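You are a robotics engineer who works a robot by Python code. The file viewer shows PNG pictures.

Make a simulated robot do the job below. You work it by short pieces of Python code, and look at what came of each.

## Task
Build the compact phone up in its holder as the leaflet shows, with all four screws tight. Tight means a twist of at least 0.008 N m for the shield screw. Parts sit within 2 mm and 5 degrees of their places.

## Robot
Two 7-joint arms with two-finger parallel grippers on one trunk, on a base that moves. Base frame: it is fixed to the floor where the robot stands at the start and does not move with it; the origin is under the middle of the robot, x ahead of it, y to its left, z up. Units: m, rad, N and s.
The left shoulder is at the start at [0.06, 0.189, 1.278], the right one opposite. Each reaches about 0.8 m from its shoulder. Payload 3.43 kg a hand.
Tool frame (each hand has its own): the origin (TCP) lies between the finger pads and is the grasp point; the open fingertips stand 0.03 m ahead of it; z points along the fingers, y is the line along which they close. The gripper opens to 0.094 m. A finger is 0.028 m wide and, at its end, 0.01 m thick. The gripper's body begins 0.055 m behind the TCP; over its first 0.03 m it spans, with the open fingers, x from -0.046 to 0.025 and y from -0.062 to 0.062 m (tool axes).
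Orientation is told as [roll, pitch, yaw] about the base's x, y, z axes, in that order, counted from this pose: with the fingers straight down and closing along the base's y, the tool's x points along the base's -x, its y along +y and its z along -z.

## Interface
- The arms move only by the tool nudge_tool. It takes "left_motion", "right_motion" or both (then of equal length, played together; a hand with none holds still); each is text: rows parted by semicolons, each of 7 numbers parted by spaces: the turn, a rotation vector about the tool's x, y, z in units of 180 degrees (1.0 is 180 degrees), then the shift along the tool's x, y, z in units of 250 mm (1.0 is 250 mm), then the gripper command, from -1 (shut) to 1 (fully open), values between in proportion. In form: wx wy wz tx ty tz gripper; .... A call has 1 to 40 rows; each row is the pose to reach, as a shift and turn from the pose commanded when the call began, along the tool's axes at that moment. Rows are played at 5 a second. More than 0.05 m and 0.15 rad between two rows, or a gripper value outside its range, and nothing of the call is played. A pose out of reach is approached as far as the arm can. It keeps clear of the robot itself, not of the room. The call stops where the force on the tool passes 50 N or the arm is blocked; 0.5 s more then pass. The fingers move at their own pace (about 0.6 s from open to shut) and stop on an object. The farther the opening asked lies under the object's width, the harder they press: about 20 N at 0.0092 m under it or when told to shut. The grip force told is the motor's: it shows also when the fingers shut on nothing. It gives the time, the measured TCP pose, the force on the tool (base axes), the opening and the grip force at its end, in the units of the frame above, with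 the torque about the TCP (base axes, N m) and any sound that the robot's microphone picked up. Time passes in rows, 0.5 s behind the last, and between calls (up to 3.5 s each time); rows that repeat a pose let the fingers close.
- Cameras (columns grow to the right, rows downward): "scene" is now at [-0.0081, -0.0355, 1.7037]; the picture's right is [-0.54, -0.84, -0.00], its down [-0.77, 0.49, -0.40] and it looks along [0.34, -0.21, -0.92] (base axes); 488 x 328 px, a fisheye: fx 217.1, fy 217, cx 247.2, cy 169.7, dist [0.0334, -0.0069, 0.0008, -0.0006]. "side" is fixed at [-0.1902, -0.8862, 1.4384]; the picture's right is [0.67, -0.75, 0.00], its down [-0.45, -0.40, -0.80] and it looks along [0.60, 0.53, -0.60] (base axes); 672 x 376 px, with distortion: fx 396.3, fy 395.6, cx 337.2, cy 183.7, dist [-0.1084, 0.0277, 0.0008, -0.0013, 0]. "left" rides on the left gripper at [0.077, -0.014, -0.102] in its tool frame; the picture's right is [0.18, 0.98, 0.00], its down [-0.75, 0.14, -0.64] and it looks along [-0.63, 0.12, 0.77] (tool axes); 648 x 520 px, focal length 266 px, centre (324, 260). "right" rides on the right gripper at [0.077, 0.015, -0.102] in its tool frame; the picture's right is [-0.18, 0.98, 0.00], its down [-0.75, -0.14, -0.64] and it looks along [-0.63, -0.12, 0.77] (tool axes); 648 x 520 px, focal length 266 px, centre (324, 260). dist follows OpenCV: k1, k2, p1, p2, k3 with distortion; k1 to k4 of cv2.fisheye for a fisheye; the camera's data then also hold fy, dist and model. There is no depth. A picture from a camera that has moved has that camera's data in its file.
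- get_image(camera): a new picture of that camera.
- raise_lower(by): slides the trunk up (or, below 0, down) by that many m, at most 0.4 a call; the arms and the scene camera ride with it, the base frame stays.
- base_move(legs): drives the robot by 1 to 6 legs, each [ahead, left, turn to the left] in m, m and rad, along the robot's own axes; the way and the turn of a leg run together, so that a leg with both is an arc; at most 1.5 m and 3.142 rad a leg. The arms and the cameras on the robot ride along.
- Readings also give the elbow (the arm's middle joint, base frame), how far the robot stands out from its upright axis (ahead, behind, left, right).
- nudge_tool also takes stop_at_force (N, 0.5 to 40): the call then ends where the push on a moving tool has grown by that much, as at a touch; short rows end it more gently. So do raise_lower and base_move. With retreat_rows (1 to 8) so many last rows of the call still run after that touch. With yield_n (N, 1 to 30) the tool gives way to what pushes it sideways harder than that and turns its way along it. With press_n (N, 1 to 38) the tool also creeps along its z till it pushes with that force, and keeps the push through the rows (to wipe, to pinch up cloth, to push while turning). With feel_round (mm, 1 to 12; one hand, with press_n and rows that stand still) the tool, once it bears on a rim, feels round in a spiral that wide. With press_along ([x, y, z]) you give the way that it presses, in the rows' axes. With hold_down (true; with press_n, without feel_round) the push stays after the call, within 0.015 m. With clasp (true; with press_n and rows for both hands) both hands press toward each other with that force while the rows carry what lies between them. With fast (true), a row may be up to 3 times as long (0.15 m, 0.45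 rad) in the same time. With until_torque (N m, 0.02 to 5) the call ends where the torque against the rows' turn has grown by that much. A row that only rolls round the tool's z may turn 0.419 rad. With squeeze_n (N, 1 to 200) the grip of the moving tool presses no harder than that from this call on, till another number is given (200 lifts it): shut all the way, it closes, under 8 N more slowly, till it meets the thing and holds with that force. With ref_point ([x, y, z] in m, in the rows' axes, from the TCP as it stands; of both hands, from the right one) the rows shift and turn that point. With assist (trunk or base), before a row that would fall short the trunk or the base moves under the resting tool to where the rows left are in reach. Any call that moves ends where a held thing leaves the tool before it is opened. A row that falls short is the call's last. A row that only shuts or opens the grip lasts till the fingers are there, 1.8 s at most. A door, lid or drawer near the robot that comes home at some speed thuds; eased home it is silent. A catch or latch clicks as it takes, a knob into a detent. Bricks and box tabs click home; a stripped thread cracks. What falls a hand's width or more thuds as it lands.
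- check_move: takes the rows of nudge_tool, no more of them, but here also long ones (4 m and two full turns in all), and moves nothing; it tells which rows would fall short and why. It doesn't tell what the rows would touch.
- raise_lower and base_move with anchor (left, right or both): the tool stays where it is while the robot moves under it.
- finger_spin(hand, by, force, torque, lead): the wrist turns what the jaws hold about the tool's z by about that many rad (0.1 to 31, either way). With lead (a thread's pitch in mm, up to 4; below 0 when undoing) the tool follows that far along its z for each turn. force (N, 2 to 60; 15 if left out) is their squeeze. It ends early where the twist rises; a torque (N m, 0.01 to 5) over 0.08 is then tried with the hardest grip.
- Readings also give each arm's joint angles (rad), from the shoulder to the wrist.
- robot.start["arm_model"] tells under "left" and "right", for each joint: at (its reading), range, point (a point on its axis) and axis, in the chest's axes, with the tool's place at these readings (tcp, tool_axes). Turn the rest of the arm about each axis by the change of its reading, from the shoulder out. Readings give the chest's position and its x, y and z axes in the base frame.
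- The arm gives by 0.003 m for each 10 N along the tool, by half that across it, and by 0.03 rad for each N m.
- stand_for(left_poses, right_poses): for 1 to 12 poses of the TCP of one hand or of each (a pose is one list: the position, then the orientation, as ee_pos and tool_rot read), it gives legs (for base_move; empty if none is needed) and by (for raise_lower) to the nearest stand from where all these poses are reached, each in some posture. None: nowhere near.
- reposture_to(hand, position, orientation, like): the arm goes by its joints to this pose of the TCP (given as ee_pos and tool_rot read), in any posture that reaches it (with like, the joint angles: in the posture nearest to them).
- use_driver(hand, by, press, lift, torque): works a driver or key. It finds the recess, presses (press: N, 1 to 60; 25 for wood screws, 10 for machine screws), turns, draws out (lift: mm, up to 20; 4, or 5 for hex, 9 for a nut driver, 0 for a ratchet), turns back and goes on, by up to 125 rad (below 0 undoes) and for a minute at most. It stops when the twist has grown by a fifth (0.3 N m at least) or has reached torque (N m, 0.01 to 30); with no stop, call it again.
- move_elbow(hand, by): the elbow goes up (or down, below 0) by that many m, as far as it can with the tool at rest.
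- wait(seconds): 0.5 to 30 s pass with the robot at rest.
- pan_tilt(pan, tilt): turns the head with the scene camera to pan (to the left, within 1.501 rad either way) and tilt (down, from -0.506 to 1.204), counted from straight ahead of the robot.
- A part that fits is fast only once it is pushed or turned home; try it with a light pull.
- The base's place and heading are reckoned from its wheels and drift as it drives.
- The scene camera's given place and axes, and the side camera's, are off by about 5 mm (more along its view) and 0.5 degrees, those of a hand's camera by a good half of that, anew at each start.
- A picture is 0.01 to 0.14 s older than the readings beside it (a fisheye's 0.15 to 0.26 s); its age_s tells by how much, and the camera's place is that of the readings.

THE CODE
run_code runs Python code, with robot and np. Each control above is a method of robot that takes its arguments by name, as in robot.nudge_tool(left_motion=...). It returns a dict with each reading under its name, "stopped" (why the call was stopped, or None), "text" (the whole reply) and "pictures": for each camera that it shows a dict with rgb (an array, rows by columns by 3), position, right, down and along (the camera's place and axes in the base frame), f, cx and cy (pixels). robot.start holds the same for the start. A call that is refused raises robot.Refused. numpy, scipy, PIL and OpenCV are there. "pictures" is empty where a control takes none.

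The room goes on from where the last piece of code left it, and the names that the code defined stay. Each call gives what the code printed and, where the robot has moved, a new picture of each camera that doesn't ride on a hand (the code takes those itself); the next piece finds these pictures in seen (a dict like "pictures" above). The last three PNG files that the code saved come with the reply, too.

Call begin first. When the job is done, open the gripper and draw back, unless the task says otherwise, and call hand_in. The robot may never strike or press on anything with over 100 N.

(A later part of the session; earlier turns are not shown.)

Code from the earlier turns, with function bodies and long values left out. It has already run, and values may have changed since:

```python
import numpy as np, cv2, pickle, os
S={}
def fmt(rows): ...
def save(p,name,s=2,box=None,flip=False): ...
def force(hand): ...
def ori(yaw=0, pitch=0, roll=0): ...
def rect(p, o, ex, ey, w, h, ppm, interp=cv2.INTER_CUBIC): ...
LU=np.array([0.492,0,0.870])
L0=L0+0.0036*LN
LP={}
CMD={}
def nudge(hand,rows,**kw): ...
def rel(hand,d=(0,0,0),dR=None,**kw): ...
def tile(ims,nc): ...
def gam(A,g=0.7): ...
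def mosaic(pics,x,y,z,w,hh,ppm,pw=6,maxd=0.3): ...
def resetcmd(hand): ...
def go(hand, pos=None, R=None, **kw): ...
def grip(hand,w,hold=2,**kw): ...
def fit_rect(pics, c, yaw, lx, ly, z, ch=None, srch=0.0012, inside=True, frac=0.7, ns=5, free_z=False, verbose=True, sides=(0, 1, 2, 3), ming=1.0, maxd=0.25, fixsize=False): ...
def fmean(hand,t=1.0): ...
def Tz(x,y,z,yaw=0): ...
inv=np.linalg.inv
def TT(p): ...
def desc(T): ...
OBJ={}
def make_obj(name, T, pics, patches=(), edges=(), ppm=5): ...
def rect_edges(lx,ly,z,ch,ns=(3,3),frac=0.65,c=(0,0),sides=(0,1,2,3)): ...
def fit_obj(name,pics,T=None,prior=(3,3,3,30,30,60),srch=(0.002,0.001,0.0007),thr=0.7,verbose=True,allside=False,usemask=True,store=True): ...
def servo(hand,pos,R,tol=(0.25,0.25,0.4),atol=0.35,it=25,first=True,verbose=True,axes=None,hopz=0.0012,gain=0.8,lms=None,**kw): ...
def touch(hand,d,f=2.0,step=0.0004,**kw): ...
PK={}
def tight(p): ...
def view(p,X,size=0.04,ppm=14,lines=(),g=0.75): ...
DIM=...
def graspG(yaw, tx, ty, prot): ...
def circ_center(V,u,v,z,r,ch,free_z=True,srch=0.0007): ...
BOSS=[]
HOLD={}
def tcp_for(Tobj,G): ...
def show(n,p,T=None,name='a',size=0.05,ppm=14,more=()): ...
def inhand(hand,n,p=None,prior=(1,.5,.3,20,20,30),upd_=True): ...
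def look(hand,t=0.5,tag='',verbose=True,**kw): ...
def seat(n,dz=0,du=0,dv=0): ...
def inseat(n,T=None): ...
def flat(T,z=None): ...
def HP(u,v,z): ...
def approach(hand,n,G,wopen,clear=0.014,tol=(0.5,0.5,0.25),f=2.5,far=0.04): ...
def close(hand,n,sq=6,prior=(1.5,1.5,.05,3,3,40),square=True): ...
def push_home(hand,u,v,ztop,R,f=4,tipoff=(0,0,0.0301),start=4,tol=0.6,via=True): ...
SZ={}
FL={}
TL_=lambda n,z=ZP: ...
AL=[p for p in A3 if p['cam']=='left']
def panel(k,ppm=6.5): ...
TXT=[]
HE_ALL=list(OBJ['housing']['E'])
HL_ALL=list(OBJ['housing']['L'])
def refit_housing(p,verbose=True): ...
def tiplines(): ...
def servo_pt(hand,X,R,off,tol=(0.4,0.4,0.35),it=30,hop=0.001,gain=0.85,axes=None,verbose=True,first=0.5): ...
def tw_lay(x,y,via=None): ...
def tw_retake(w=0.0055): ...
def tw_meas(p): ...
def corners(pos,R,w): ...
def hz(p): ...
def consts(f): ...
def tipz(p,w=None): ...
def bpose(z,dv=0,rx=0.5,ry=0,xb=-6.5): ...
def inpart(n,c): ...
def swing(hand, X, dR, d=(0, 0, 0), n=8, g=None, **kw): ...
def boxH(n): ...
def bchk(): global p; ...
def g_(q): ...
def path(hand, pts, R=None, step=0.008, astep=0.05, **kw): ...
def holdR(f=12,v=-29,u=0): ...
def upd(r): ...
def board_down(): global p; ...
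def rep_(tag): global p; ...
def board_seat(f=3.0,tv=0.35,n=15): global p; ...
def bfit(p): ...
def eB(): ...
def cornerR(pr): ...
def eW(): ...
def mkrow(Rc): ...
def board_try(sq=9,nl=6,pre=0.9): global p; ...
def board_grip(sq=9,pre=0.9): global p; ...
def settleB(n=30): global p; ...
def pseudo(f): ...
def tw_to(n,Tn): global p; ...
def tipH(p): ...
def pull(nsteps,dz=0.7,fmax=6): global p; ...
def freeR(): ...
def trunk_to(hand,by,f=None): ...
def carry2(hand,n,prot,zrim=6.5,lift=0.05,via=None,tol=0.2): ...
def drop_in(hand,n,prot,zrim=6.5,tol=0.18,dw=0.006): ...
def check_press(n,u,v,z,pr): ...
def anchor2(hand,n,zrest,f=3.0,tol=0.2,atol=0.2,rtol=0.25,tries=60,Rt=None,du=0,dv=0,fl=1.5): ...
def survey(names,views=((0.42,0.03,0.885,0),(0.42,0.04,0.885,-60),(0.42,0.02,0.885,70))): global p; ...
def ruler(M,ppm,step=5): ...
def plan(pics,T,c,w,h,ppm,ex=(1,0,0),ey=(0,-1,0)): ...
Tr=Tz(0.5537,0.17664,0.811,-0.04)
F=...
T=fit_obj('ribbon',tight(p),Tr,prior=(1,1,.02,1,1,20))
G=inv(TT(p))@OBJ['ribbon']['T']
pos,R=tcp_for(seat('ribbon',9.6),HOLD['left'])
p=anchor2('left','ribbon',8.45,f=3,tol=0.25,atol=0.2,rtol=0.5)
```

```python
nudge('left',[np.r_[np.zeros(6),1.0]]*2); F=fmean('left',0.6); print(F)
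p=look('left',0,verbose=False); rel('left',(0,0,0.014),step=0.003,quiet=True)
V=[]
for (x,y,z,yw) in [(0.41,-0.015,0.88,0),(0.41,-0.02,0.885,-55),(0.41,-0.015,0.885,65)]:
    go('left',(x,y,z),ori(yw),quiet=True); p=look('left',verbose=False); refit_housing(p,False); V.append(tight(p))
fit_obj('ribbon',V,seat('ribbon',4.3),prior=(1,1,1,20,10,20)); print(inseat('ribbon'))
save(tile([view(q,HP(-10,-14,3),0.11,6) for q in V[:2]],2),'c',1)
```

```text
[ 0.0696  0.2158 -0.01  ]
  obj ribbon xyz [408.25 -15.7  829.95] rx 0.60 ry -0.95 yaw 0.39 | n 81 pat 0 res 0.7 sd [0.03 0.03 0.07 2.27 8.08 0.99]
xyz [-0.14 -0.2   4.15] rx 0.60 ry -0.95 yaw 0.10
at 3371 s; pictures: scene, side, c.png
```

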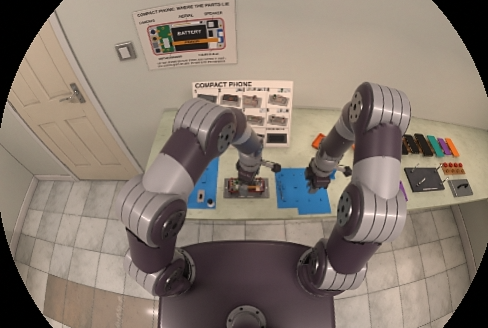

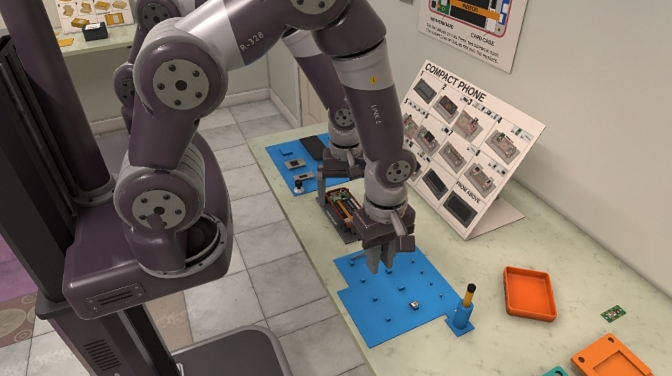

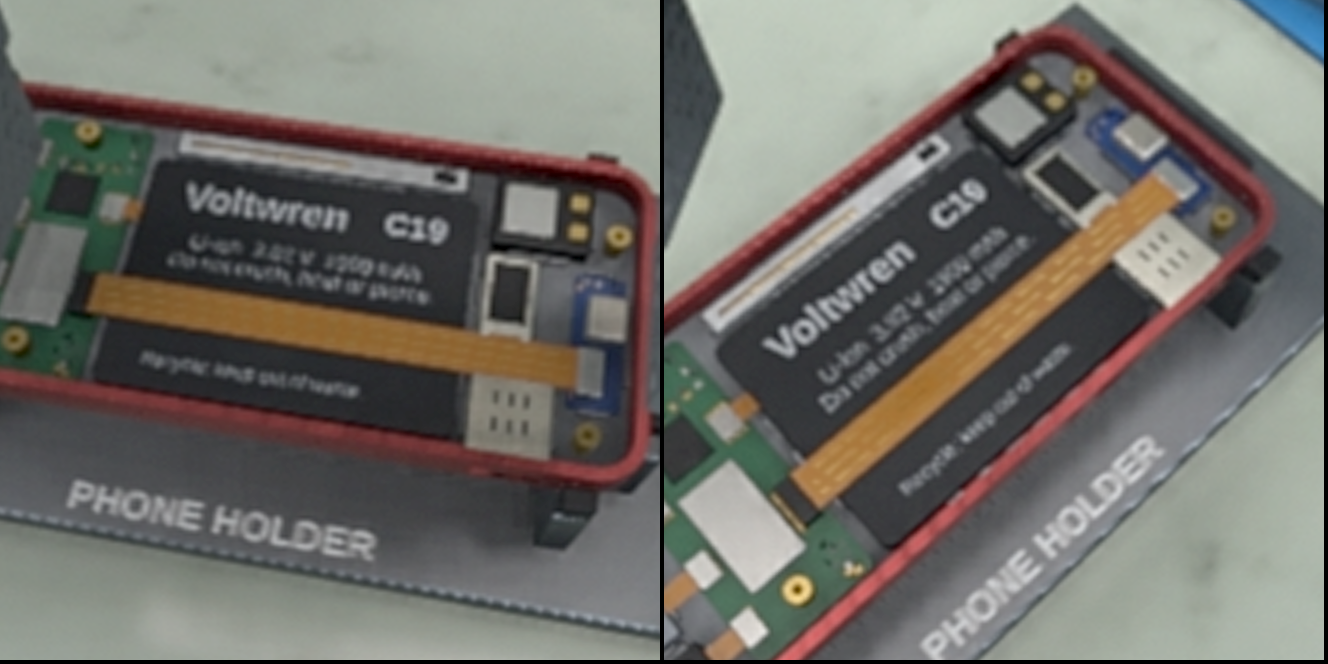

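```python
go('left',HP(-10.45,-14,60),ori(0),grip=-1,quiet=True)
s=push_home('left',-10.45,-14,4.4,ori(0),f=4,tol=0.8,start=5); print('SNAP',s)
if not s:
    s=push_home('left',-4.5,22,4.4,ori(0),f=4,tol=0.6,start=5); print('SNAP',s)
if not s:
    s=push_home('left',-4.5,-51,4.4,ori(0),f=4,tol=0.6,start=5); print('SNAP',s)
grip('left',0.094); V=[]
for (x,y,z,yw) in [(0.41,-0.015,0.88,0),(0.41,-0.02,0.885,-55)]:
    go('left',(x,y,z),ori(yw),quiet=True); p=look('left',verbose=False); refit_housing(p,False); V.append(tight(p))
fit_obj('ribbon',V,seat('ribbon',4.3),prior=(1,1,1,20,10,20)); print(inseat('ribbon'))
save(tile([view(q,HP(-10,-14,3),0.11,6) for q in V[:2]],2),'c',1)
```

```text
>> heard: snap
left p [ 0.408  -0.0147  0.861 ] ypr [-0.23 -0.4   0.11] F [-0.2  0.4 -0.3] w 0.0005 gf 0.0 stop stopped in row 9 (left hand): the force on the tool changed 
  touch: snap True tip [-10.89 -13.23   4.74]
  press: snap False F [0.  2.3 5. ] tip [-10.88 -13.53   4.59]
SNAP True
left p [ 0.4097 -0.0143  0.8744] ypr [-0.23 -0.29  0.  ] F [ 0.4 -0.1 -0.7] w 0.0939 gf 0.0 stop 
  obj ribbon xyz [408.42 -15.46 830.05] rx 0.66 ry -0.83 yaw 0.40 | n 54 pat 0 res 0.8 sd [0.05 0.05 0.12 4.07 8.22 1.79]
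xyz [-0.05  0.14  4.25] rx 0.66 ry -0.83 yaw 0.16
at 3391 s; pictures: scene, side, c.png
```

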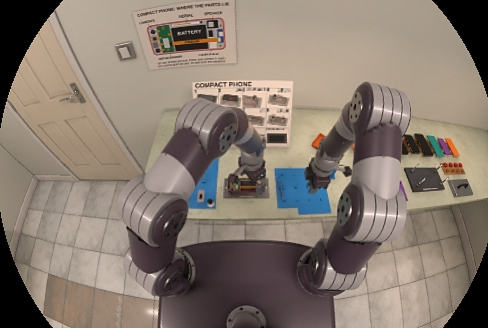

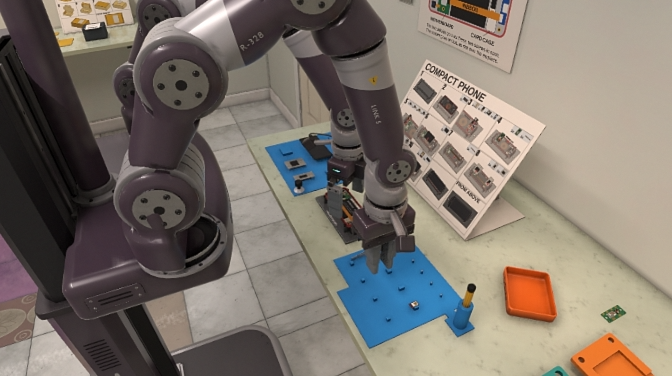

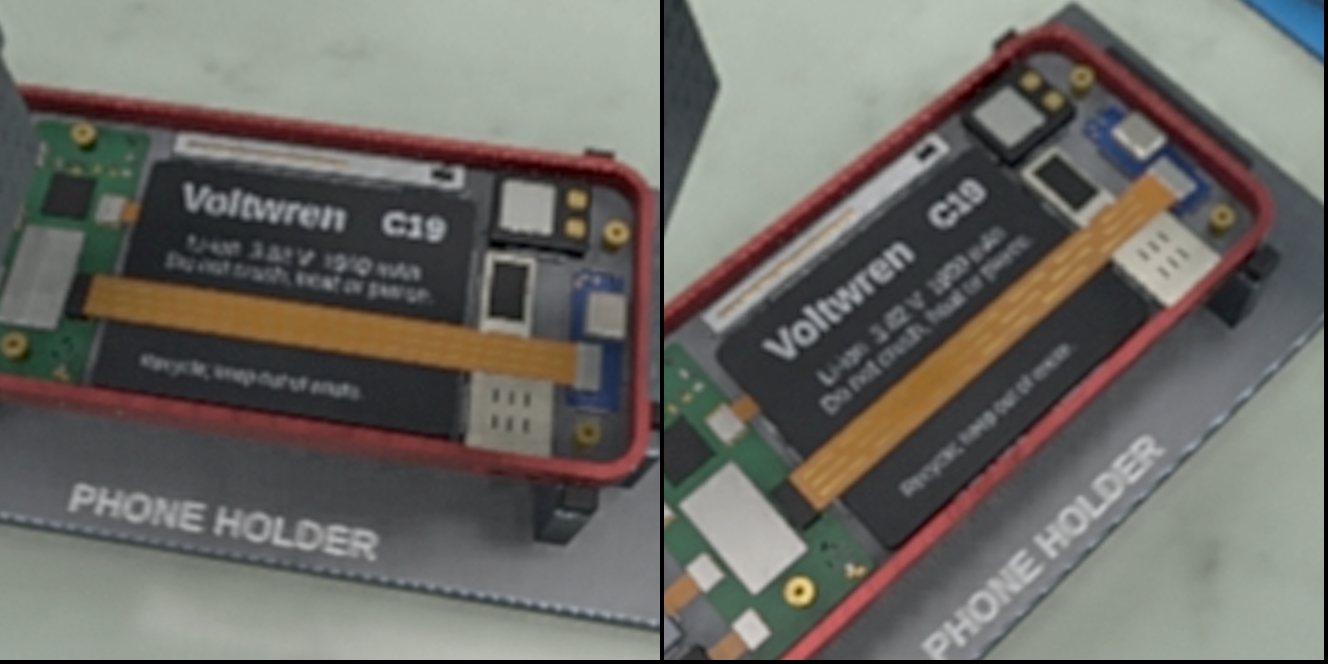

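```python
V=[]
for (x,y,z,yw) in [(0.42,-0.035,0.875,-50),(0.42,0.035,0.875,-50),(0.425,0.035,0.872,0),(0.425,-0.035,0.872,0),(0.42,-0.035,0.875,55),(0.42,0.035,0.875,55),(0.42,0.02,0.875,110),(0.42,-0.04,0.875,110)]:
    go('left',(x,y,z),ori(yw),quiet=True); p=look('left',verbose=False); V.append(tight(p))
go('left',(0.42,0.0,0.89),ori(50),quiet=True)
T=fit_obj('housing',V,prior=(.4,.4,.02,.3,.3,3)); OBJ['housing']['T']=flat(T,0.8258); Hs=OBJ['housing']['T'].copy(); VH=V
print(BOSS)
for n in ('cage','speaker','motor','port','aerial','board','batt','cam1','cam2','ear','fcam'):
    T=fit_obj(n,V,seat(n,0.2),prior=(1,1,1,40,40,40),verbose=False,store=False); print('%8s'%n,inseat(n,T),'res %.1f'%OBJ[n]['res'])
save(ruler(mosaic(V,Hs[0,3],Hs[1,3],0.829,0.14,0.066,11),11,10),'c',1)
```

```text
obj housing xyz [418.78  -1.43 825.85] rx -0.01 ry 0.01 yaw 0.22 | n 184 pat 78 res 0.5 sd [0.01 0.01 0.01 0.25 0.29 0.2 ]
[array([21.35, 36.44]), array([-21.58,  36.46]), array([ 15.36, -60.18]), array([-22.09, -56.95])]
    cage xyz [-0.    0.1   0.26] rx 0.50 ry 0.36 yaw 0.99 res 0.5
 speaker xyz [0.09 0.03 0.34] rx -0.23 ry -1.61 yaw -0.19 res 0.7
   motor xyz [0.06 0.21 0.19] rx 3.36 ry 0.75 yaw -0.04 res 1.1
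    port xyz [-0.1   0.14  1.  ] rx 2.12 ry 3.82 yaw 0.98 res 1.0
  aerial xyz [-0.02 -0.04  0.43] rx -0.10 ry -0.94 yaw 0.47 res 0.8
   board xyz [ 0.22 -0.02  0.33] rx -0.69 ry 0.04 yaw 0.12 res 0.5
    batt xyz [-0.03 -0.15  0.81] rx -0.21 ry 0.31 yaw 0.27 res 0.7
    cam1 xyz [-0.26  0.04  0.43] rx 0.45 ry 2.60 yaw 1.74 res 0.9
    cam2 xyz [0.3  0.13 0.44] rx -0.53 ry -6.27 yaw 1.29 res 0.9
     ear xyz [-0.13 -0.02  0.57] rx 0.17 ry 1.15 yaw -0.07 res 0.8
    fcam xyz [ 0.06 -0.08  0.25] rx -1.89 ry -2.19 yaw -0.58 res 0.7
at 3409 s; pictures: scene, side, c.png
```

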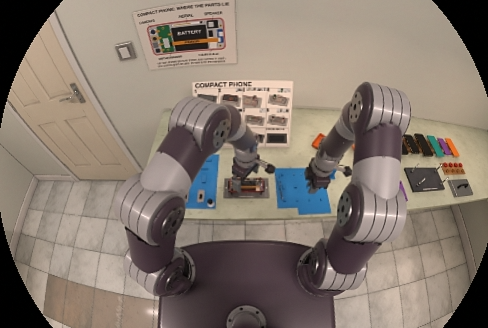

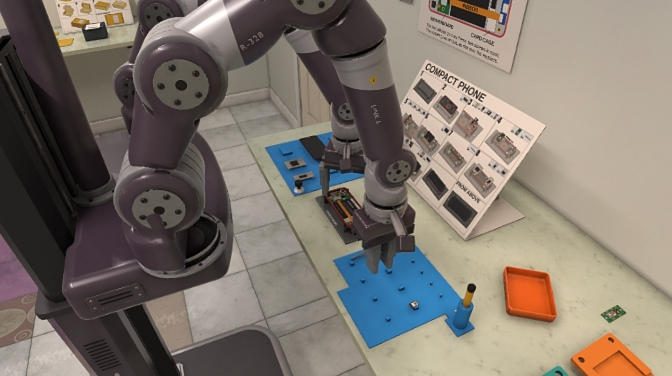

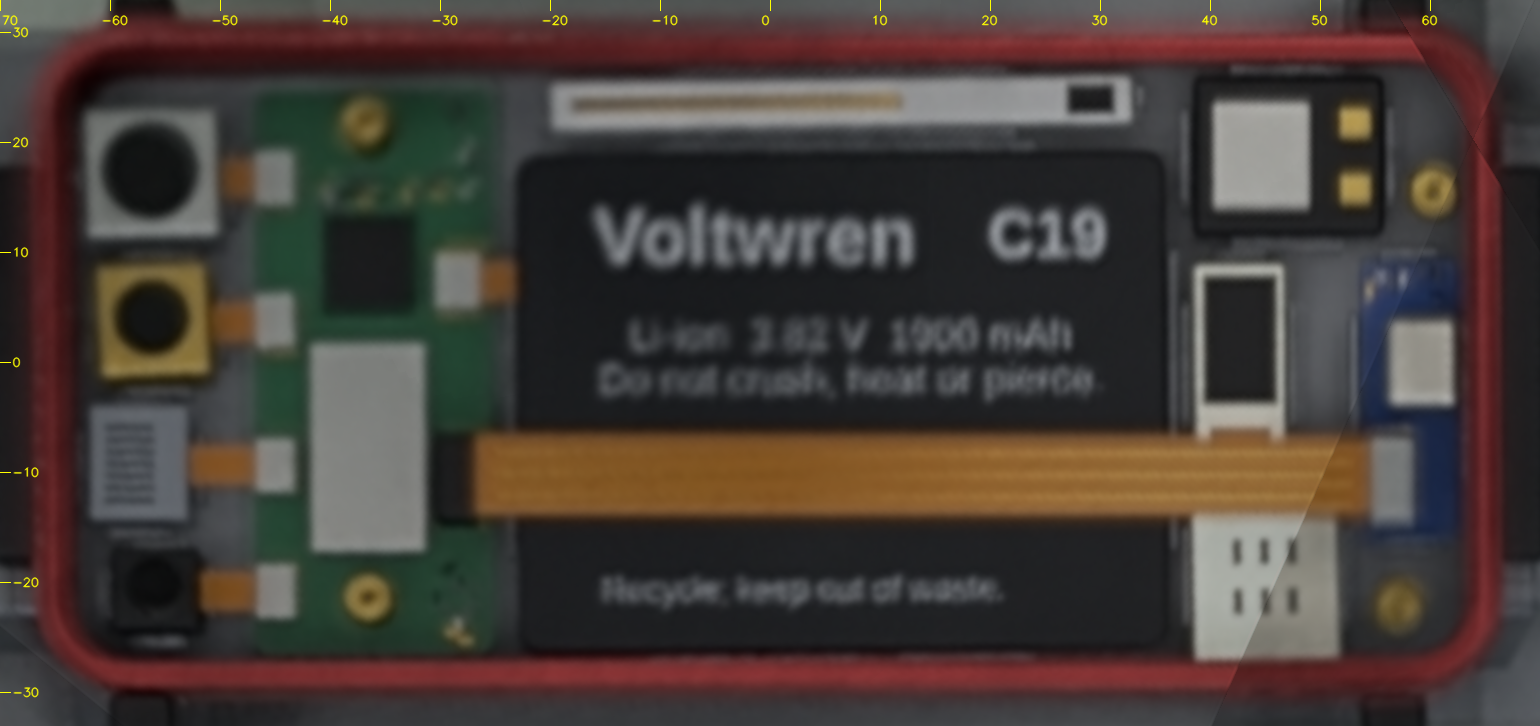

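```python
import inspect
im=plan(VH,Hs,(0,0,4.15),150,75,8,ex=(0,-1,0),ey=(-1,0,0))
save(gam(im),'c')
```

```text
at 3409 s; pictures: none, as the robot has not moved
```

View /tmp/c.png

```text
The path /tmp/c.png does not exist. Please provide a valid path.
```

```python
import os
print(os.getcwd(), os.listdir('.')[:80])
im=plan(VH,Hs,(0,0,4.15),150,75,8,ex=(0,-1,0),ey=(-1,0,0))
save(gam(im),'c',1)
```

```text
/workdir/runs/start0 ['now.json', 'lib13.py', '.link', 'lib9.py', 'lib3.py', '.new', 'lib12.py', 'lib18.py', 'a.png', 'lib4.py', '.mark', 'lib8.py', 'c.png', 'scene.png', 'lib11.py', 'lib21.py', '.shown', 'lib10.py', 'lib6.py', 'lib15.py', 'lib20.py', 'lib14.py', 'lib2.py', 'printed.txt', 'lib5.py', 'left.png', 'lib7.py', 'pics', 'lib16.py', 'lib1.py', 'DB.pkl', 'lib17.py', 'side.png', 'lib19.py', 'b.png', 'right.png']
at 3409 s; pictures: c.png
```

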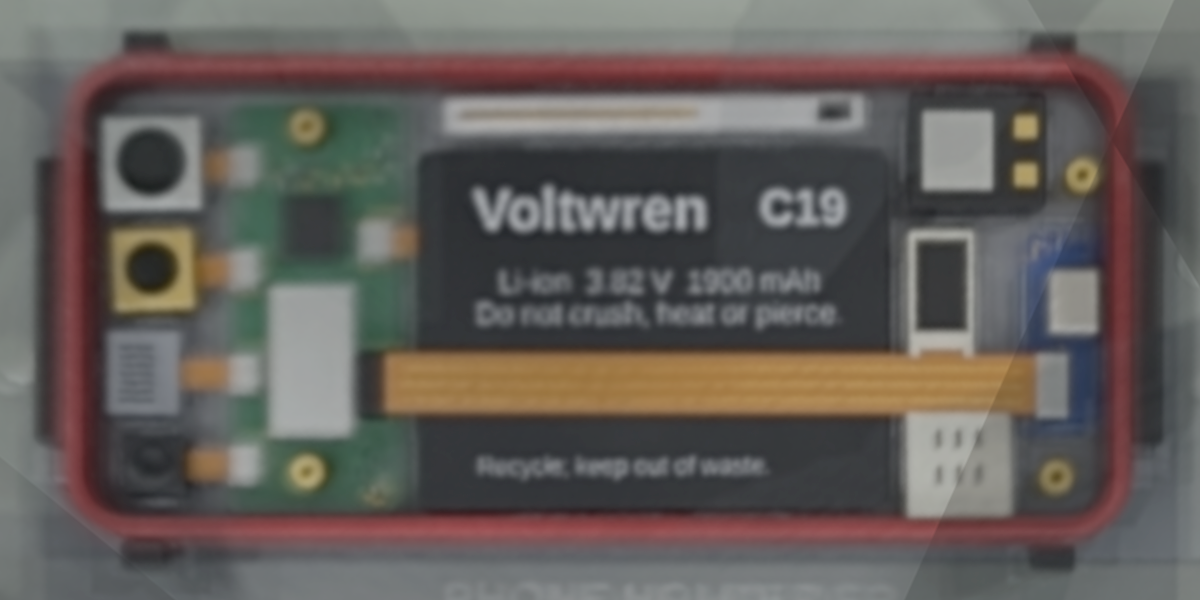

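```python
Hold_L=OBJ['housing']['L']; Hold_E=OBJ['housing']['E']
pts=[(11,12,4.15,6),(11,4,4.15,6),(11,-4,4.15,6),(11,-10,4.15,6),(11.5,-25,4.15,7),(0.5,8,4.15,6),(0.5,-3,4.15,6),(0.5,-14,4.15,6),(0.5,-23,4.15,6),(-20.7,11,4.15,5),(-20.7,-1,4.15,5),(-20.7,-16,4.15,5)]
make_obj('tmp',Hs,VH,pts)
BL=OBJ['tmp']['L']; print(len(BL), len(Hold_L), len(Hold_E), len(HE_ALL))
OBJ['housing']['L']=list(HL_ALL[:4])+BL
for q in VH:
    refit_housing(q)
print(list(LP.keys()))
save(np.hstack([panel(8),panel(9)]),'b',1); save(panel(10,9),'c',1)
```

```text
12 12 6 20
  housing xyz [418.75  -1.47 825.8 ] rx 0.00 ry 0.00 yaw 0.22 n 34
  housing xyz [418.84  -1.56 825.8 ] rx 0.00 ry 0.00 yaw 0.22 n 28
  housing xyz [418.84  -1.48 825.8 ] rx 0.00 ry 0.00 yaw 0.26 n 27
  housing xyz [418.83  -1.42 825.8 ] rx 0.00 ry 0.00 yaw 0.23 n 31
  housing xyz [418.81  -1.33 825.8 ] rx 0.00 ry 0.00 yaw 0.26 n 27
  housing xyz [418.83  -1.43 825.8 ] rx 0.00 ry 0.00 yaw 0.23 n 31
  housing xyz [418.69  -1.38 825.8 ] rx 0.00 ry 0.00 yaw 0.22 n 34
  housing xyz [418.7   -1.36 825.8 ] rx 0.00 ry 0.00 yaw 0.22 n 30
[2, 3, 4, 8, 7, 6, 5, 9, 10, 11]
at 3409 s; pictures: b.png, c.png
```

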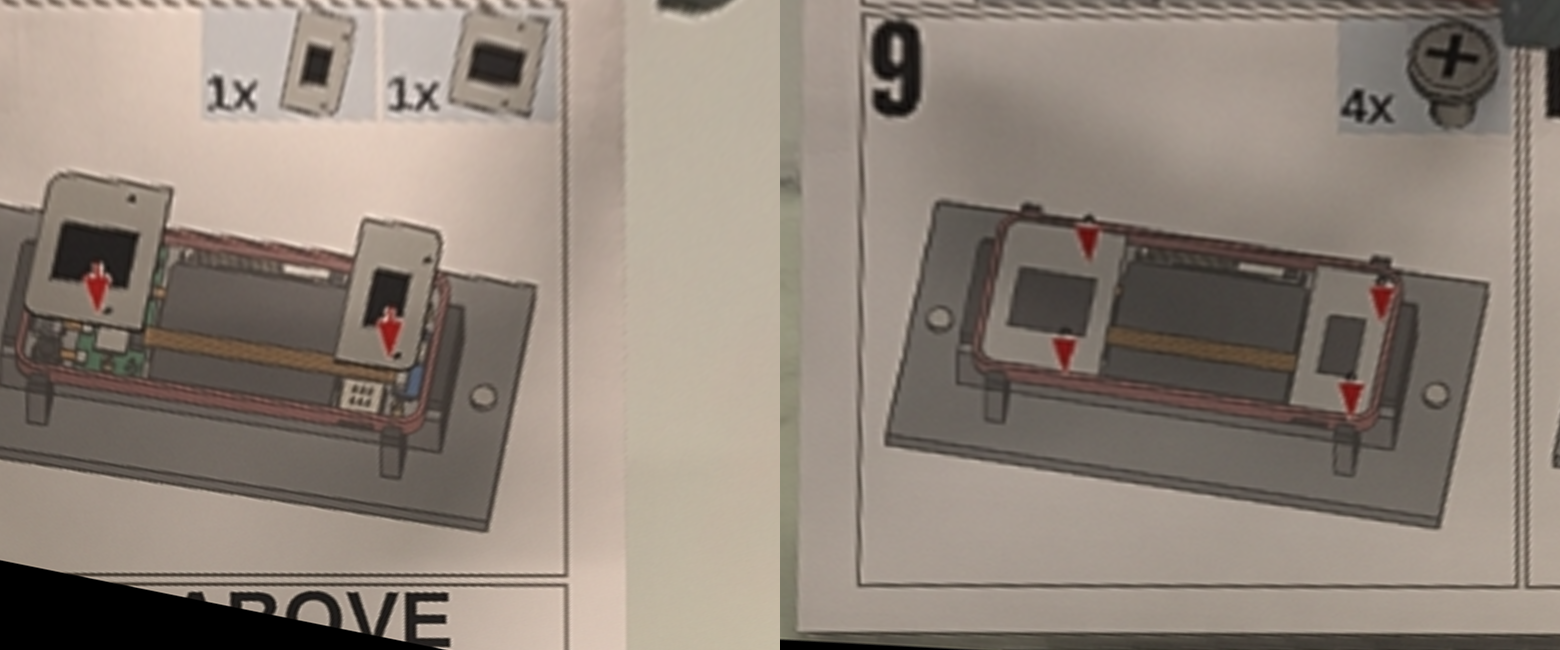

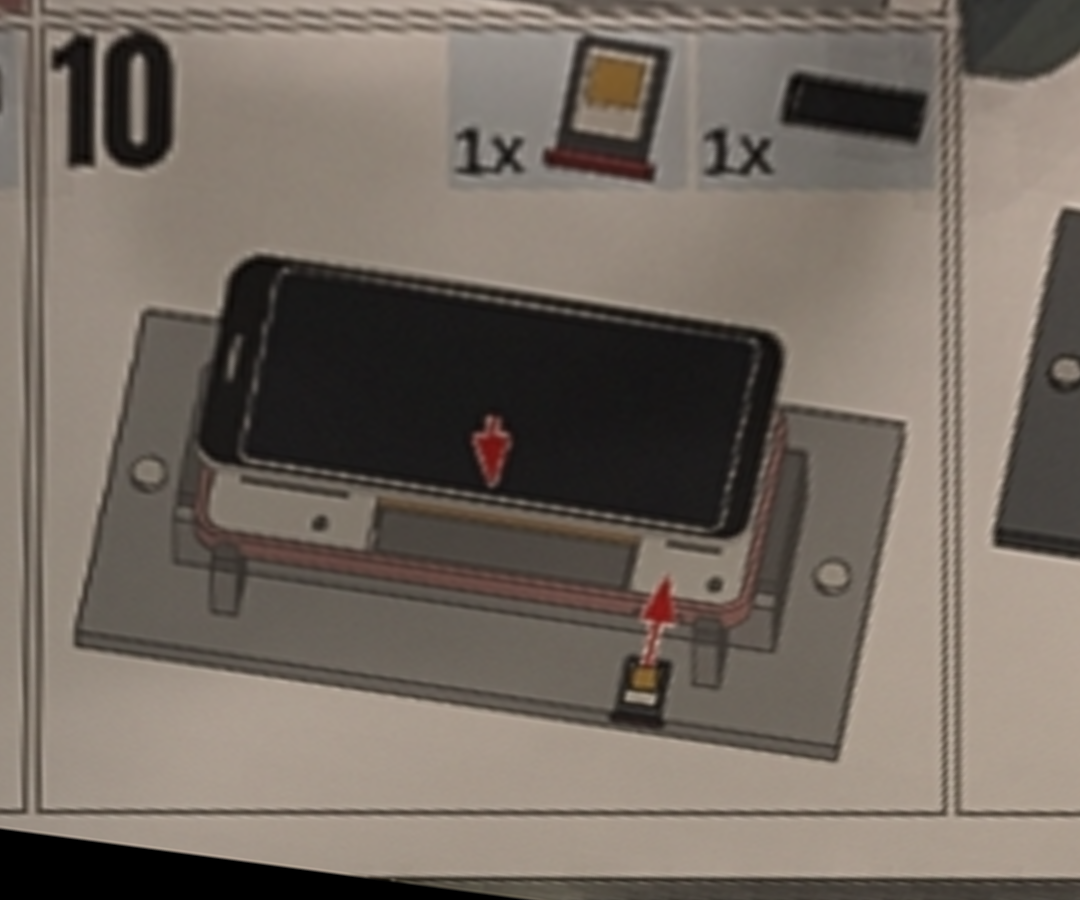

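```python
print(TXT if len(str(TXT))<3000 else str(TXT)[:3000])
for n in ['shieldL','shieldS','screen']: print(n, FL[n], desc(TL_(n)))
print(len(AL),[ (q['cam'],np.round(q['position'],3)) for q in AL])
im=plan(AL,np.eye(4),(378,215,811.4),130,80,9,ex=(0,-1,0),ey=(-1,0,0))
save(gam(im),'c',1)
r,c=divmod(10,4)
C_=L0+LU*(0.222-0.088*2)+np.array([0,0.165-0.11*2.5,0])
save(rect(LP[11][0],C_,[0,-1,0],-LU,0.23,0.1,6),'b',1)
```

```text
[(1246.4, "time: 1246.4\nleft_ee_pos: [0.3738, -0.3863, 0.871]\nleft_tool_rot: [0.002, 0.001, -0.409]\nleft_force: [0.1, 1.0, 0.3]\nleft_mean force: [0.05, -0.03, -0.26]\nleft_wrist_torque: [-0.02, -0.02, 0.0]\nleft_gripper_width: 0.0449\nleft_gripper_force: 0.1\nleft_joint angles: [-0.403, 0.496, 0.524, 1.616, -0.005, 0.504, 0.412]\nleft_elbow: [0.2626, -0.2694, 1.2961]\nright_ee_pos: [0.2783, -0.6237, 0.9238]\nright_tool_rot: [0.002, -0.003, -0.407]\nright_force: [0.1, 0.2, 0.4]\nright_mean force: [0.19, 0.03, -0.11]\nright_wrist_torque: [0.03, -0.01, -0.01]\nright_gripper_width: 0.0939\nright_gripper_force: 0.1\nright_joint angles: [0.087, 0.305, 0.532, 1.712, 0.002, 0.586, -0.094]\nright_elbow: [0.1189, -0.5376, 1.3312]\nleft joints allow a turn about the tool's z of: [3.316, -2.618]\ntrunk travel left (down, up): [-0.674, 0.316]\nrobot x, y, heading: [-0.0241, -0.2514, -0.411]\nstands out: [0.475, 0.263, 0.274, 0.283]\nchest position: [-0.0238, -0.2506, 1.1013]\nchest axes: [[0.9159, -0.4014, -0.0016], [0.4014, 0.9159, 0.0006], [0.0013, -0.0012, 1.0]]\nhead pan, tilt: [-0.002, 1.0]"), (1247.3, "time: 1247.3\nleft_ee_pos: [0.375, -0.3862, 0.8634]\nleft_tool_rot: [0.004, 0.007, -0.408]\nleft_force: [0.3, 0.1, -0.2]\nleft_wrist_torque: [0.02, 0.03, 0.02]\nleft_gripper_width: 0.0333\nleft_gripper_force: 0.1\nleft_joint angles: [-0.405, 0.515, 0.527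, 1.604, -0.003, 0.503, 0.414]\nleft_elbow: [0.266, -0.27, 1.2922]\nright_ee_pos: [0.2784, -0.6237, 0.9237]\nright_tool_rot: [0.002, -0.003, -0.407]\nright_force: [0.6, 0.0, -0.1]\nright_wrist_torque: [-0.01, 0.0, -0.01]\nright_gripper_width: 0.0939\nright_gripper_force: 0.1\nright_joint angles: [0.087, 0.305, 0.532, 1.712, 0.002, 0.586, -0.094]\nright_elbow: [0.1189, -0.5376, 1.3312]\nleft joints allow a turn about the tool's z of: [3.316, -2.618]\ntrunk travel left (down, up): [-0.674, 0.316]\nrobot x, y, heading: [-0.0241, -0.2514, -0.411]\nstands out: [0.475, 0.263, 0.274, 0.283]\nchest position: [-0.0237, -0.2507, 1.1013]\nchest axes: [[0.9159, -0.4014, -0.0017], [0.4014, 0.9159, 0.0006], [0.0013, -0.0012, 1.0]]\nhead pan, tilt: [-0.002, 1.0]"), (1247.8, 'time: 1247.8\nleft_ee_pos: [0.3746, -0.3864, 0.8636]\nleft_tool_rot: [0.0, 0.001, -0.41]\nleft_force: [0.3, 1.1, 0.4]\nleft_mean force: [0.29, 0.14, 0.25]\nleft_wrist_torque: [0.01, -0.03, 0.0]\nleft_gripper_width: 0.0241\nleft_gripper_force: 0.1\nleft_joint angles: [-0.405, 0.51, 0.529, 1.609, 0.002, 0.492, 0.407]\nleft_elbow: [0.263, -0.269, 1.2923]\nright_ee_pos: [0.2793, -0.6249, 0.9229]\nright_tool_rot: [0.002, -0.001, -0.407]\nright_force: [0.2, -0.9, 0.4]\nright_mean force: [0.25, 0.35, -0.22]\nright_wrist_torque: [0.01, -0.01, -0.03]\nright_gripper_width: 0.0939\nright_gripper_force: 0.1\nright_joint angles: [0.087, 0.305, 0.532, 1.712, 0.002, 0.586, -0.094]\nright_elbow: [0.1189, -0.5376, 1.3312]\ntrunk travel left (down, up): [-0.674, 0.316]\nrobot x, y, heading: [-0.0241, -0.2514, -0.411]\nstands out: [0.476, 0.263, 0.274, 0.284]\nches
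shieldL [0.3788 0.2486 0.0002 0.0549 0.0395 0.8113] xyz [378.81 248.62 811.  ] rx 0.00 ry 0.00 yaw 0.01
shieldS [ 0.3788  0.1786 -0.      0.0546  0.0264  0.8115] xyz [378.79 178.61 811.  ] rx 0.00 ry 0.00 yaw -0.00
screen [ 0.4639  0.3037 -0.0003  0.0586  0.1315  0.8125] xyz [463.88 303.71 811.  ] rx 0.00 ry 0.00 yaw -0.02
30 [('left', array([0.364, 0.189, 1.006])), ('left', array([0.459, 0.228, 0.987])), ('left', array([0.38 , 0.288, 0.986])), ('left', array([0.425, 0.201, 0.991])), ('left', array([0.462, 0.148, 0.991])), ('left', array([0.444, 0.132, 0.991])), ('left', array([0.358, 0.176, 0.997])), ('left', array([0.438, 0.272, 0.992])), ('left', array([0.457, 0.144, 0.997])), ('left', array([0.396, 0.072, 0.986])), ('left', array([ 0.359, -0.017,  0.985])), ('left', array([ 0.368, -0.072,  0.985])), ('left', array([0.369, 0.008, 0.985])), ('left', array([ 0.349, -0.032,  0.991])), ('left', array([ 0.404, -0.039,  0.995])), ('left', array([ 0.432, -0.012,  0.997])), ('left', array([0.324, 0.107, 0.994])), ('left', array([0.347, 0.246, 1.036])), ('left', array([0.498, 0.266, 0.961])), ('left', array([0.499, 0.321, 0.965])), ('left', array([0.527, 0.302, 0.962])), ('left', array([0.563, 0.257, 0.961])), ('left', array([0.486, 0.336, 0.962])), ('left', array([0.54 , 0.33 , 0.962])), ('left', array([0.539, 0.232, 0.963])), ('left', array([0.498, 0.156, 0.962])), ('left', array([0.417, 0.158, 0.964])), ('left', array([0.419, 0.298, 0.961])), ('left', array([0.339, 0.299, 0.966])), ('left', array([0.338, 0.208, 0.974]))]
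at 3409 s; pictures: c.png, b.png
```

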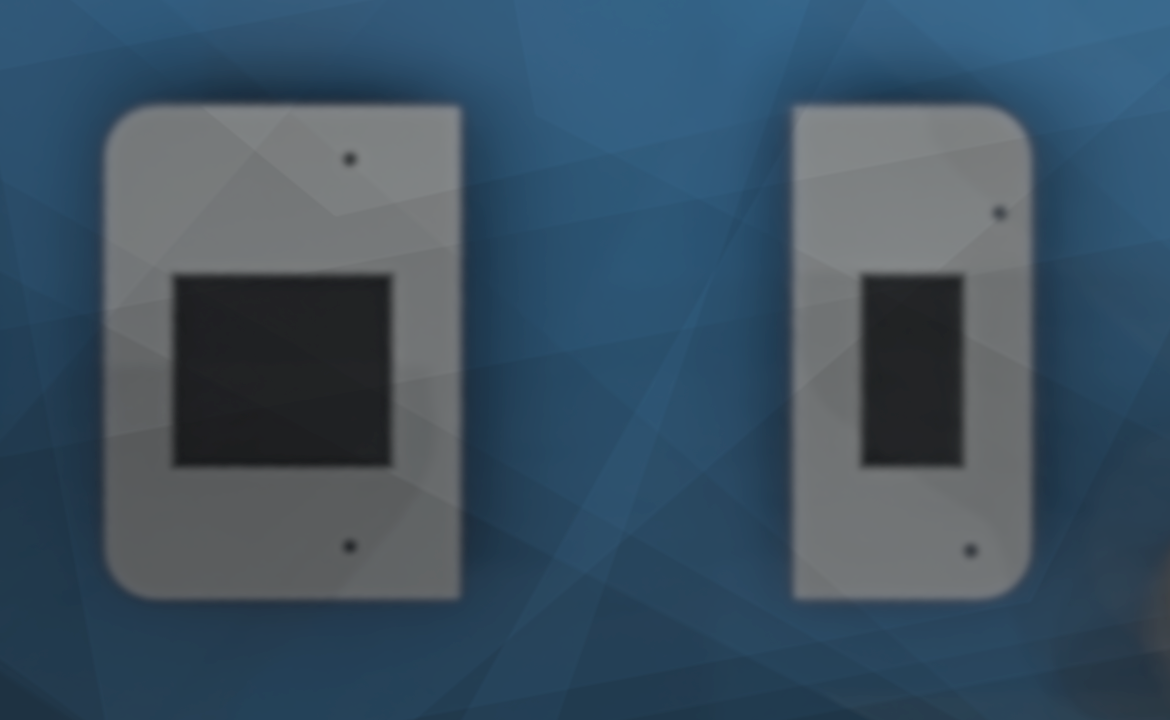

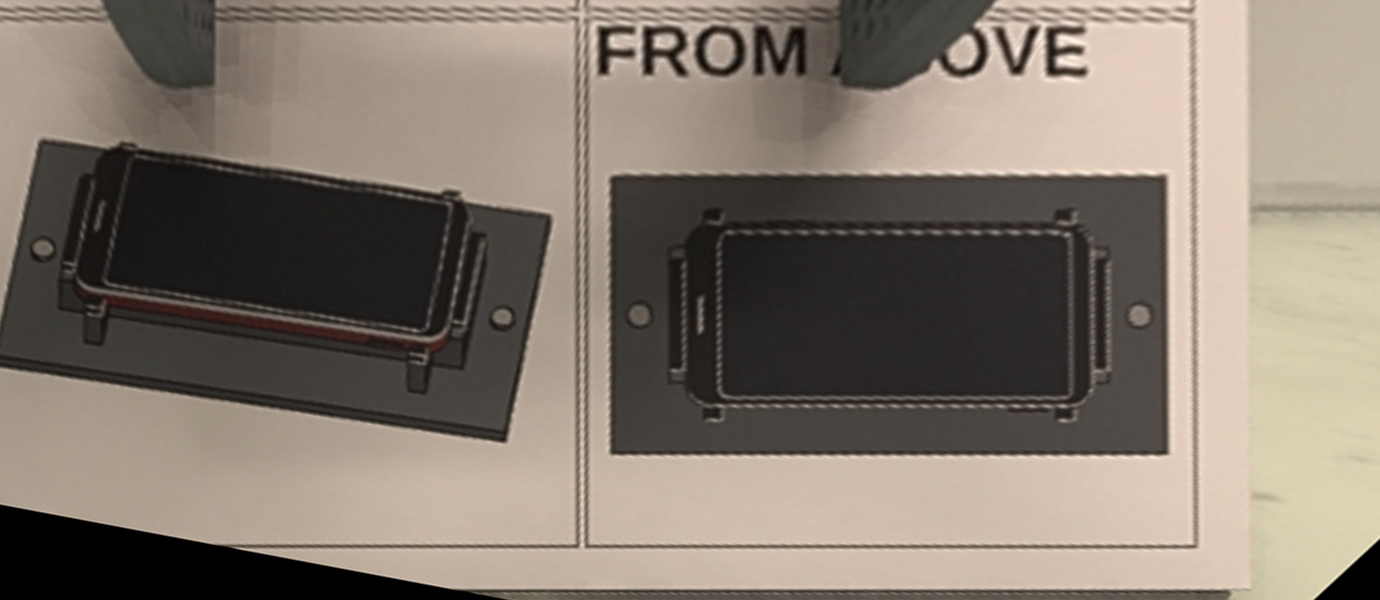

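```python
im=plan(AL,np.eye(4),(365,160,806),110,100,7,ex=(0,-1,0),ey=(-1,0,0))
save(ruler(gam(im),7,10),'c',1)
```

```text
at 3409 s; pictures: c.png
```

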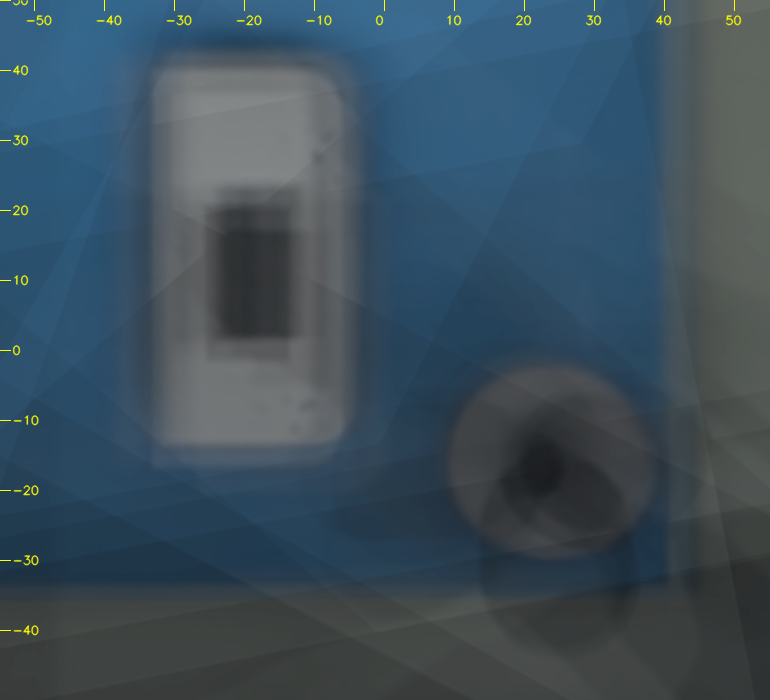

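```python
SHH={}
for n,cy,pw in [('shieldL',248.6,24),('shieldS',178.6,11.3)]:
    x=fit_rect(AL,(0.3788,cy/1e3),0,0.0548,FL[n][4],0.8114,free_z=True,inside=False)
    xp=fit_rect(AL,(0.3768,cy/1e3),0,0.0213,pw/1e3,0.8115,free_z=True,inside=False)
    SHH[n]=dict(x=x,xp=xp)
for n,hs in [('shieldL',[(400.3,241.2),(357.3,241.2)]),('shieldS',[(394.3,168.9),(356.8,172.1)])]:
    SHH[n]['h']=[circ_center(AL,h[0],h[1],811.4,0.7,None,free_z=False)[0] for h in hs]; print(n,SHH[n]['h'])
print(BOSS)
```

```text
rect c [378.84 248.63] yaw -0.01 size [54.82 39.51] z 811.26 n [66 40 51 51] mad 0.05
  rect c [376.79 248.62] yaw -0.01 size [21.51 24.41] z 811.37 n [54 40 44 48] mad 0.05
  rect c [378.82 178.62] yaw -0.02 size [54.72 26.44] z 811.34 n [68 42 50 49] mad 0.06
  rect c [376.8  178.61] yaw 0.00 size [21.47 11.44] z 811.51 n [48 45 45 45] mad 0.06
shieldL [array([400.27, 241.12, 811.4 ,   0.67]), array([357.22, 241.15, 811.4 ,   0.67])]
shieldS [array([394.29, 168.9 , 811.4 ,   0.7 ]), array([356.83, 172.1 , 811.4 ,   0.68])]
[array([21.35, 36.44]), array([-21.58,  36.46]), array([ 15.36, -60.18]), array([-22.09, -56.95])]
at 3409 s; pictures: none, as the robot has not moved
```

```python
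PK['shieldL']=(-0.02,43.95,54.8,39.5); PK['shieldS']=(-0.08,-50.44,54.8,26.44)
DIM['shieldL']=(54.8,39.5,0.35); DIM['shieldS']=(54.8,26.44,0.35); SZ['shieldL']=5.0; SZ['shieldS']=5.0
for n in ['shieldL','shieldS']:
    x=SHH[n]['x']; xp=SHH[n]['xp']; T=Tz(x[0],x[1],0.811); c=x[:2]*1e3
    pt=[(h[0]-c[0],h[1]-c[1],0.35,4) for h in SHH[n]['h']]
    pc=xp[:2]*1e3-c
    pt+=[(pc[0]+a*xp[3]*500,pc[1]+b*xp[4]*500,0.45,5) for a in(-1,1) for b in(-1,1)]
    E=rect_edges(xp[3]*1e3,xp[4]*1e3,0.45,None,ns=(2,2),frac=0.4,c=pc)
    make_obj(n,T,AL,pt,E); print(n,len(OBJ[n]['L']))
    fit_obj(n,AL[:10],prior=(2,2,2,20,20,20),allside=True); OBJ[n]['T']=T
n='shieldS'
go('left',(0.40,0.10,0.90),ori(10),quiet=True)
G=graspG(0,0,0,-1.2)
p=approach('left',n,G,0.0325,tol=(0.5,0.3,0.2))
print(desc(OBJ[n]['T'])); show(n,p,name='c',size=0.08,ppm=9)
```

```text
shieldL 6
  obj shieldL xyz [378.85 248.62 810.92] rx -0.26 ry -0.04 yaw 0.00 | n 99 pat 30 res 0.6 sd [0.01 0.02 0.04 3.36 2.59 0.88]
shieldS 6
  obj shieldS xyz [378.87 178.6  811.09] rx -0.25 ry -0.17 yaw -0.01 | n 85 pat 26 res 0.5 sd [0.02 0.01 0.05 7.47 3.33 1.05]
  servo left it 2 ok err mm [-0.29  0.48  0.6 ] deg [ 0.26 -0.29  0.01] sd [0.03 0.03 0.03] id 2210 F [0.3 0.3 1.1]
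  obj shieldS xyz [378.76 178.63 810.99] rx -0.00 ry 0.04 yaw 0.04 | n 18 pat 6 res 0.2 sd [0.04 0.03 0.05 1.98 1.89 2.28]
  servo left it 3 ok err mm [-0.13 -0.05 -0.19] deg [-0.28 -0.17 -0.07] sd [0.03 0.03 0.04] id 2214 F [0.9 0.7 0.2]
xyz [378.76 178.63 811.  ] rx 0.00 ry 0.00 yaw 0.04
at 3421 s; pictures: scene, side, c.png
```

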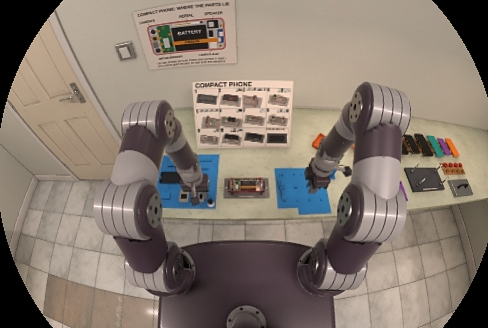

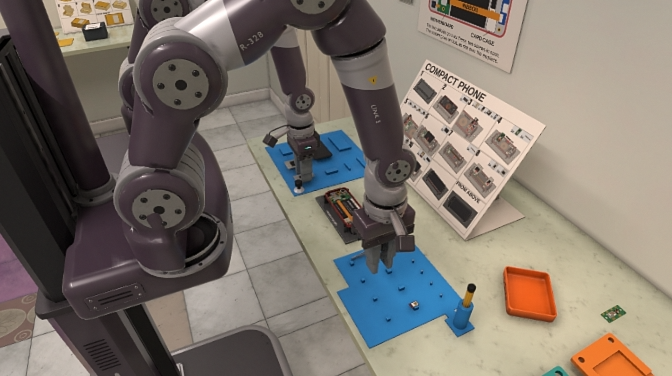

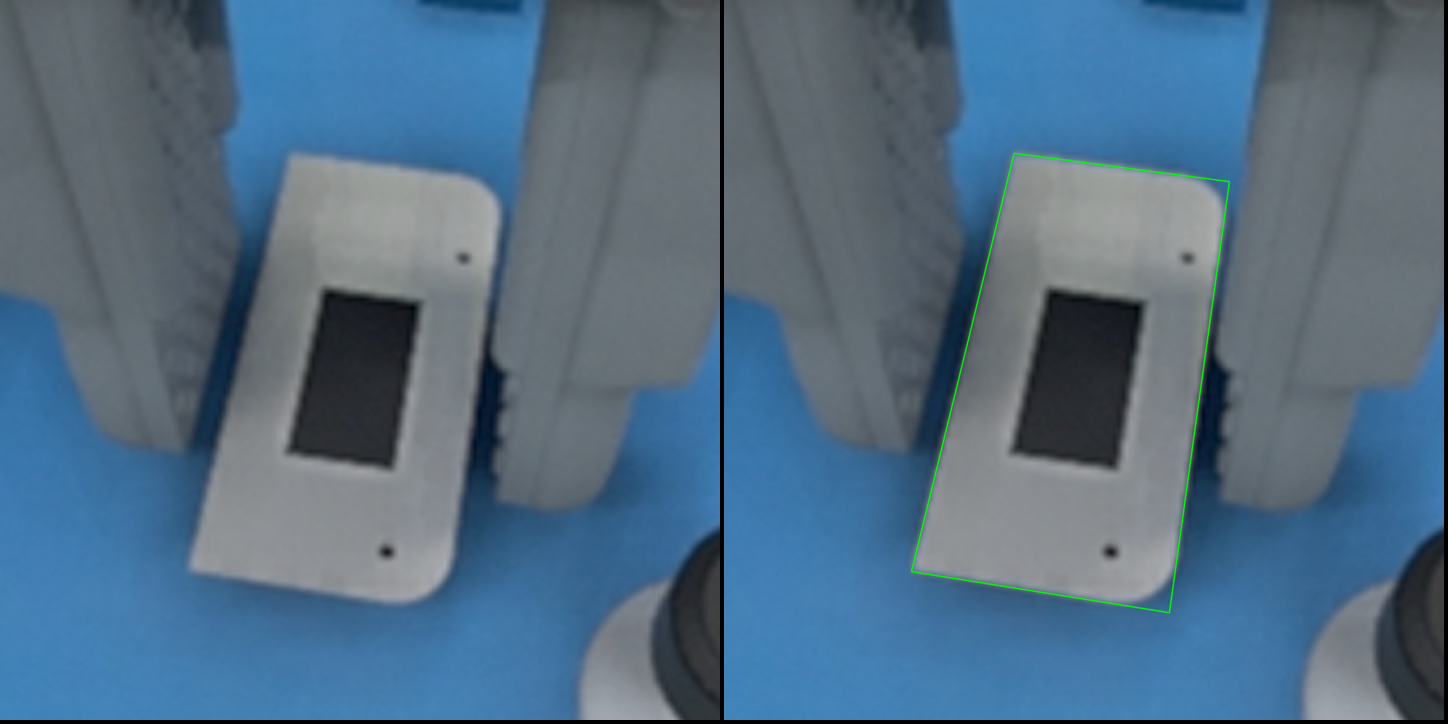

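```python
p=close('left',n,sq=6); print('prot',HOLD['left'][2,3]*1e3-30.1,'w',S['left_gripper_width'],np.round(force('left'),1))
r=touch('left',[0,0,0.008],f=4,step=0.001); print('stopped',r['stopped'])
p=inhand('left',n,prior=(1,.5,1,30,30,30),upd_=False)
show(n,p,name='c',size=0.08,ppm=9)
```

```text
left p [0.3785 0.1789 0.8391] ypr [-0.06  0.11 -0.17] F [-0.8  0.4  0.1] w 0.0259 gf 5.3 stop 
  obj shieldS xyz [378.6  179.15 811.  ] rx -0.01 ry 0.05 yaw -0.05 | n 14 pat 5 res 0.2 sd [0.05 0.04 0.05 2.93 2.66 2.63]
  in hand xyz [-0.25  0.13 28.42] rx -179.78 ry -0.04 yaw -179.99
prot -1.6835131435929256 w 0.0259 [-0.2 -0.6 -0.1]
stopped None
  obj shieldS xyz [380.04 178.9  818.14] rx -0.19 ry 0.50 yaw 0.02 | n 14 pat 5 res 0.2 sd [ 0.29  0.07  0.52 12.63  9.32  2.73]
  in hand xyz [-0.13  0.1  28.21] rx 179.99 ry -0.49 yaw 179.98 w 0.0259
at 3425 s; pictures: scene, side, c.png
```

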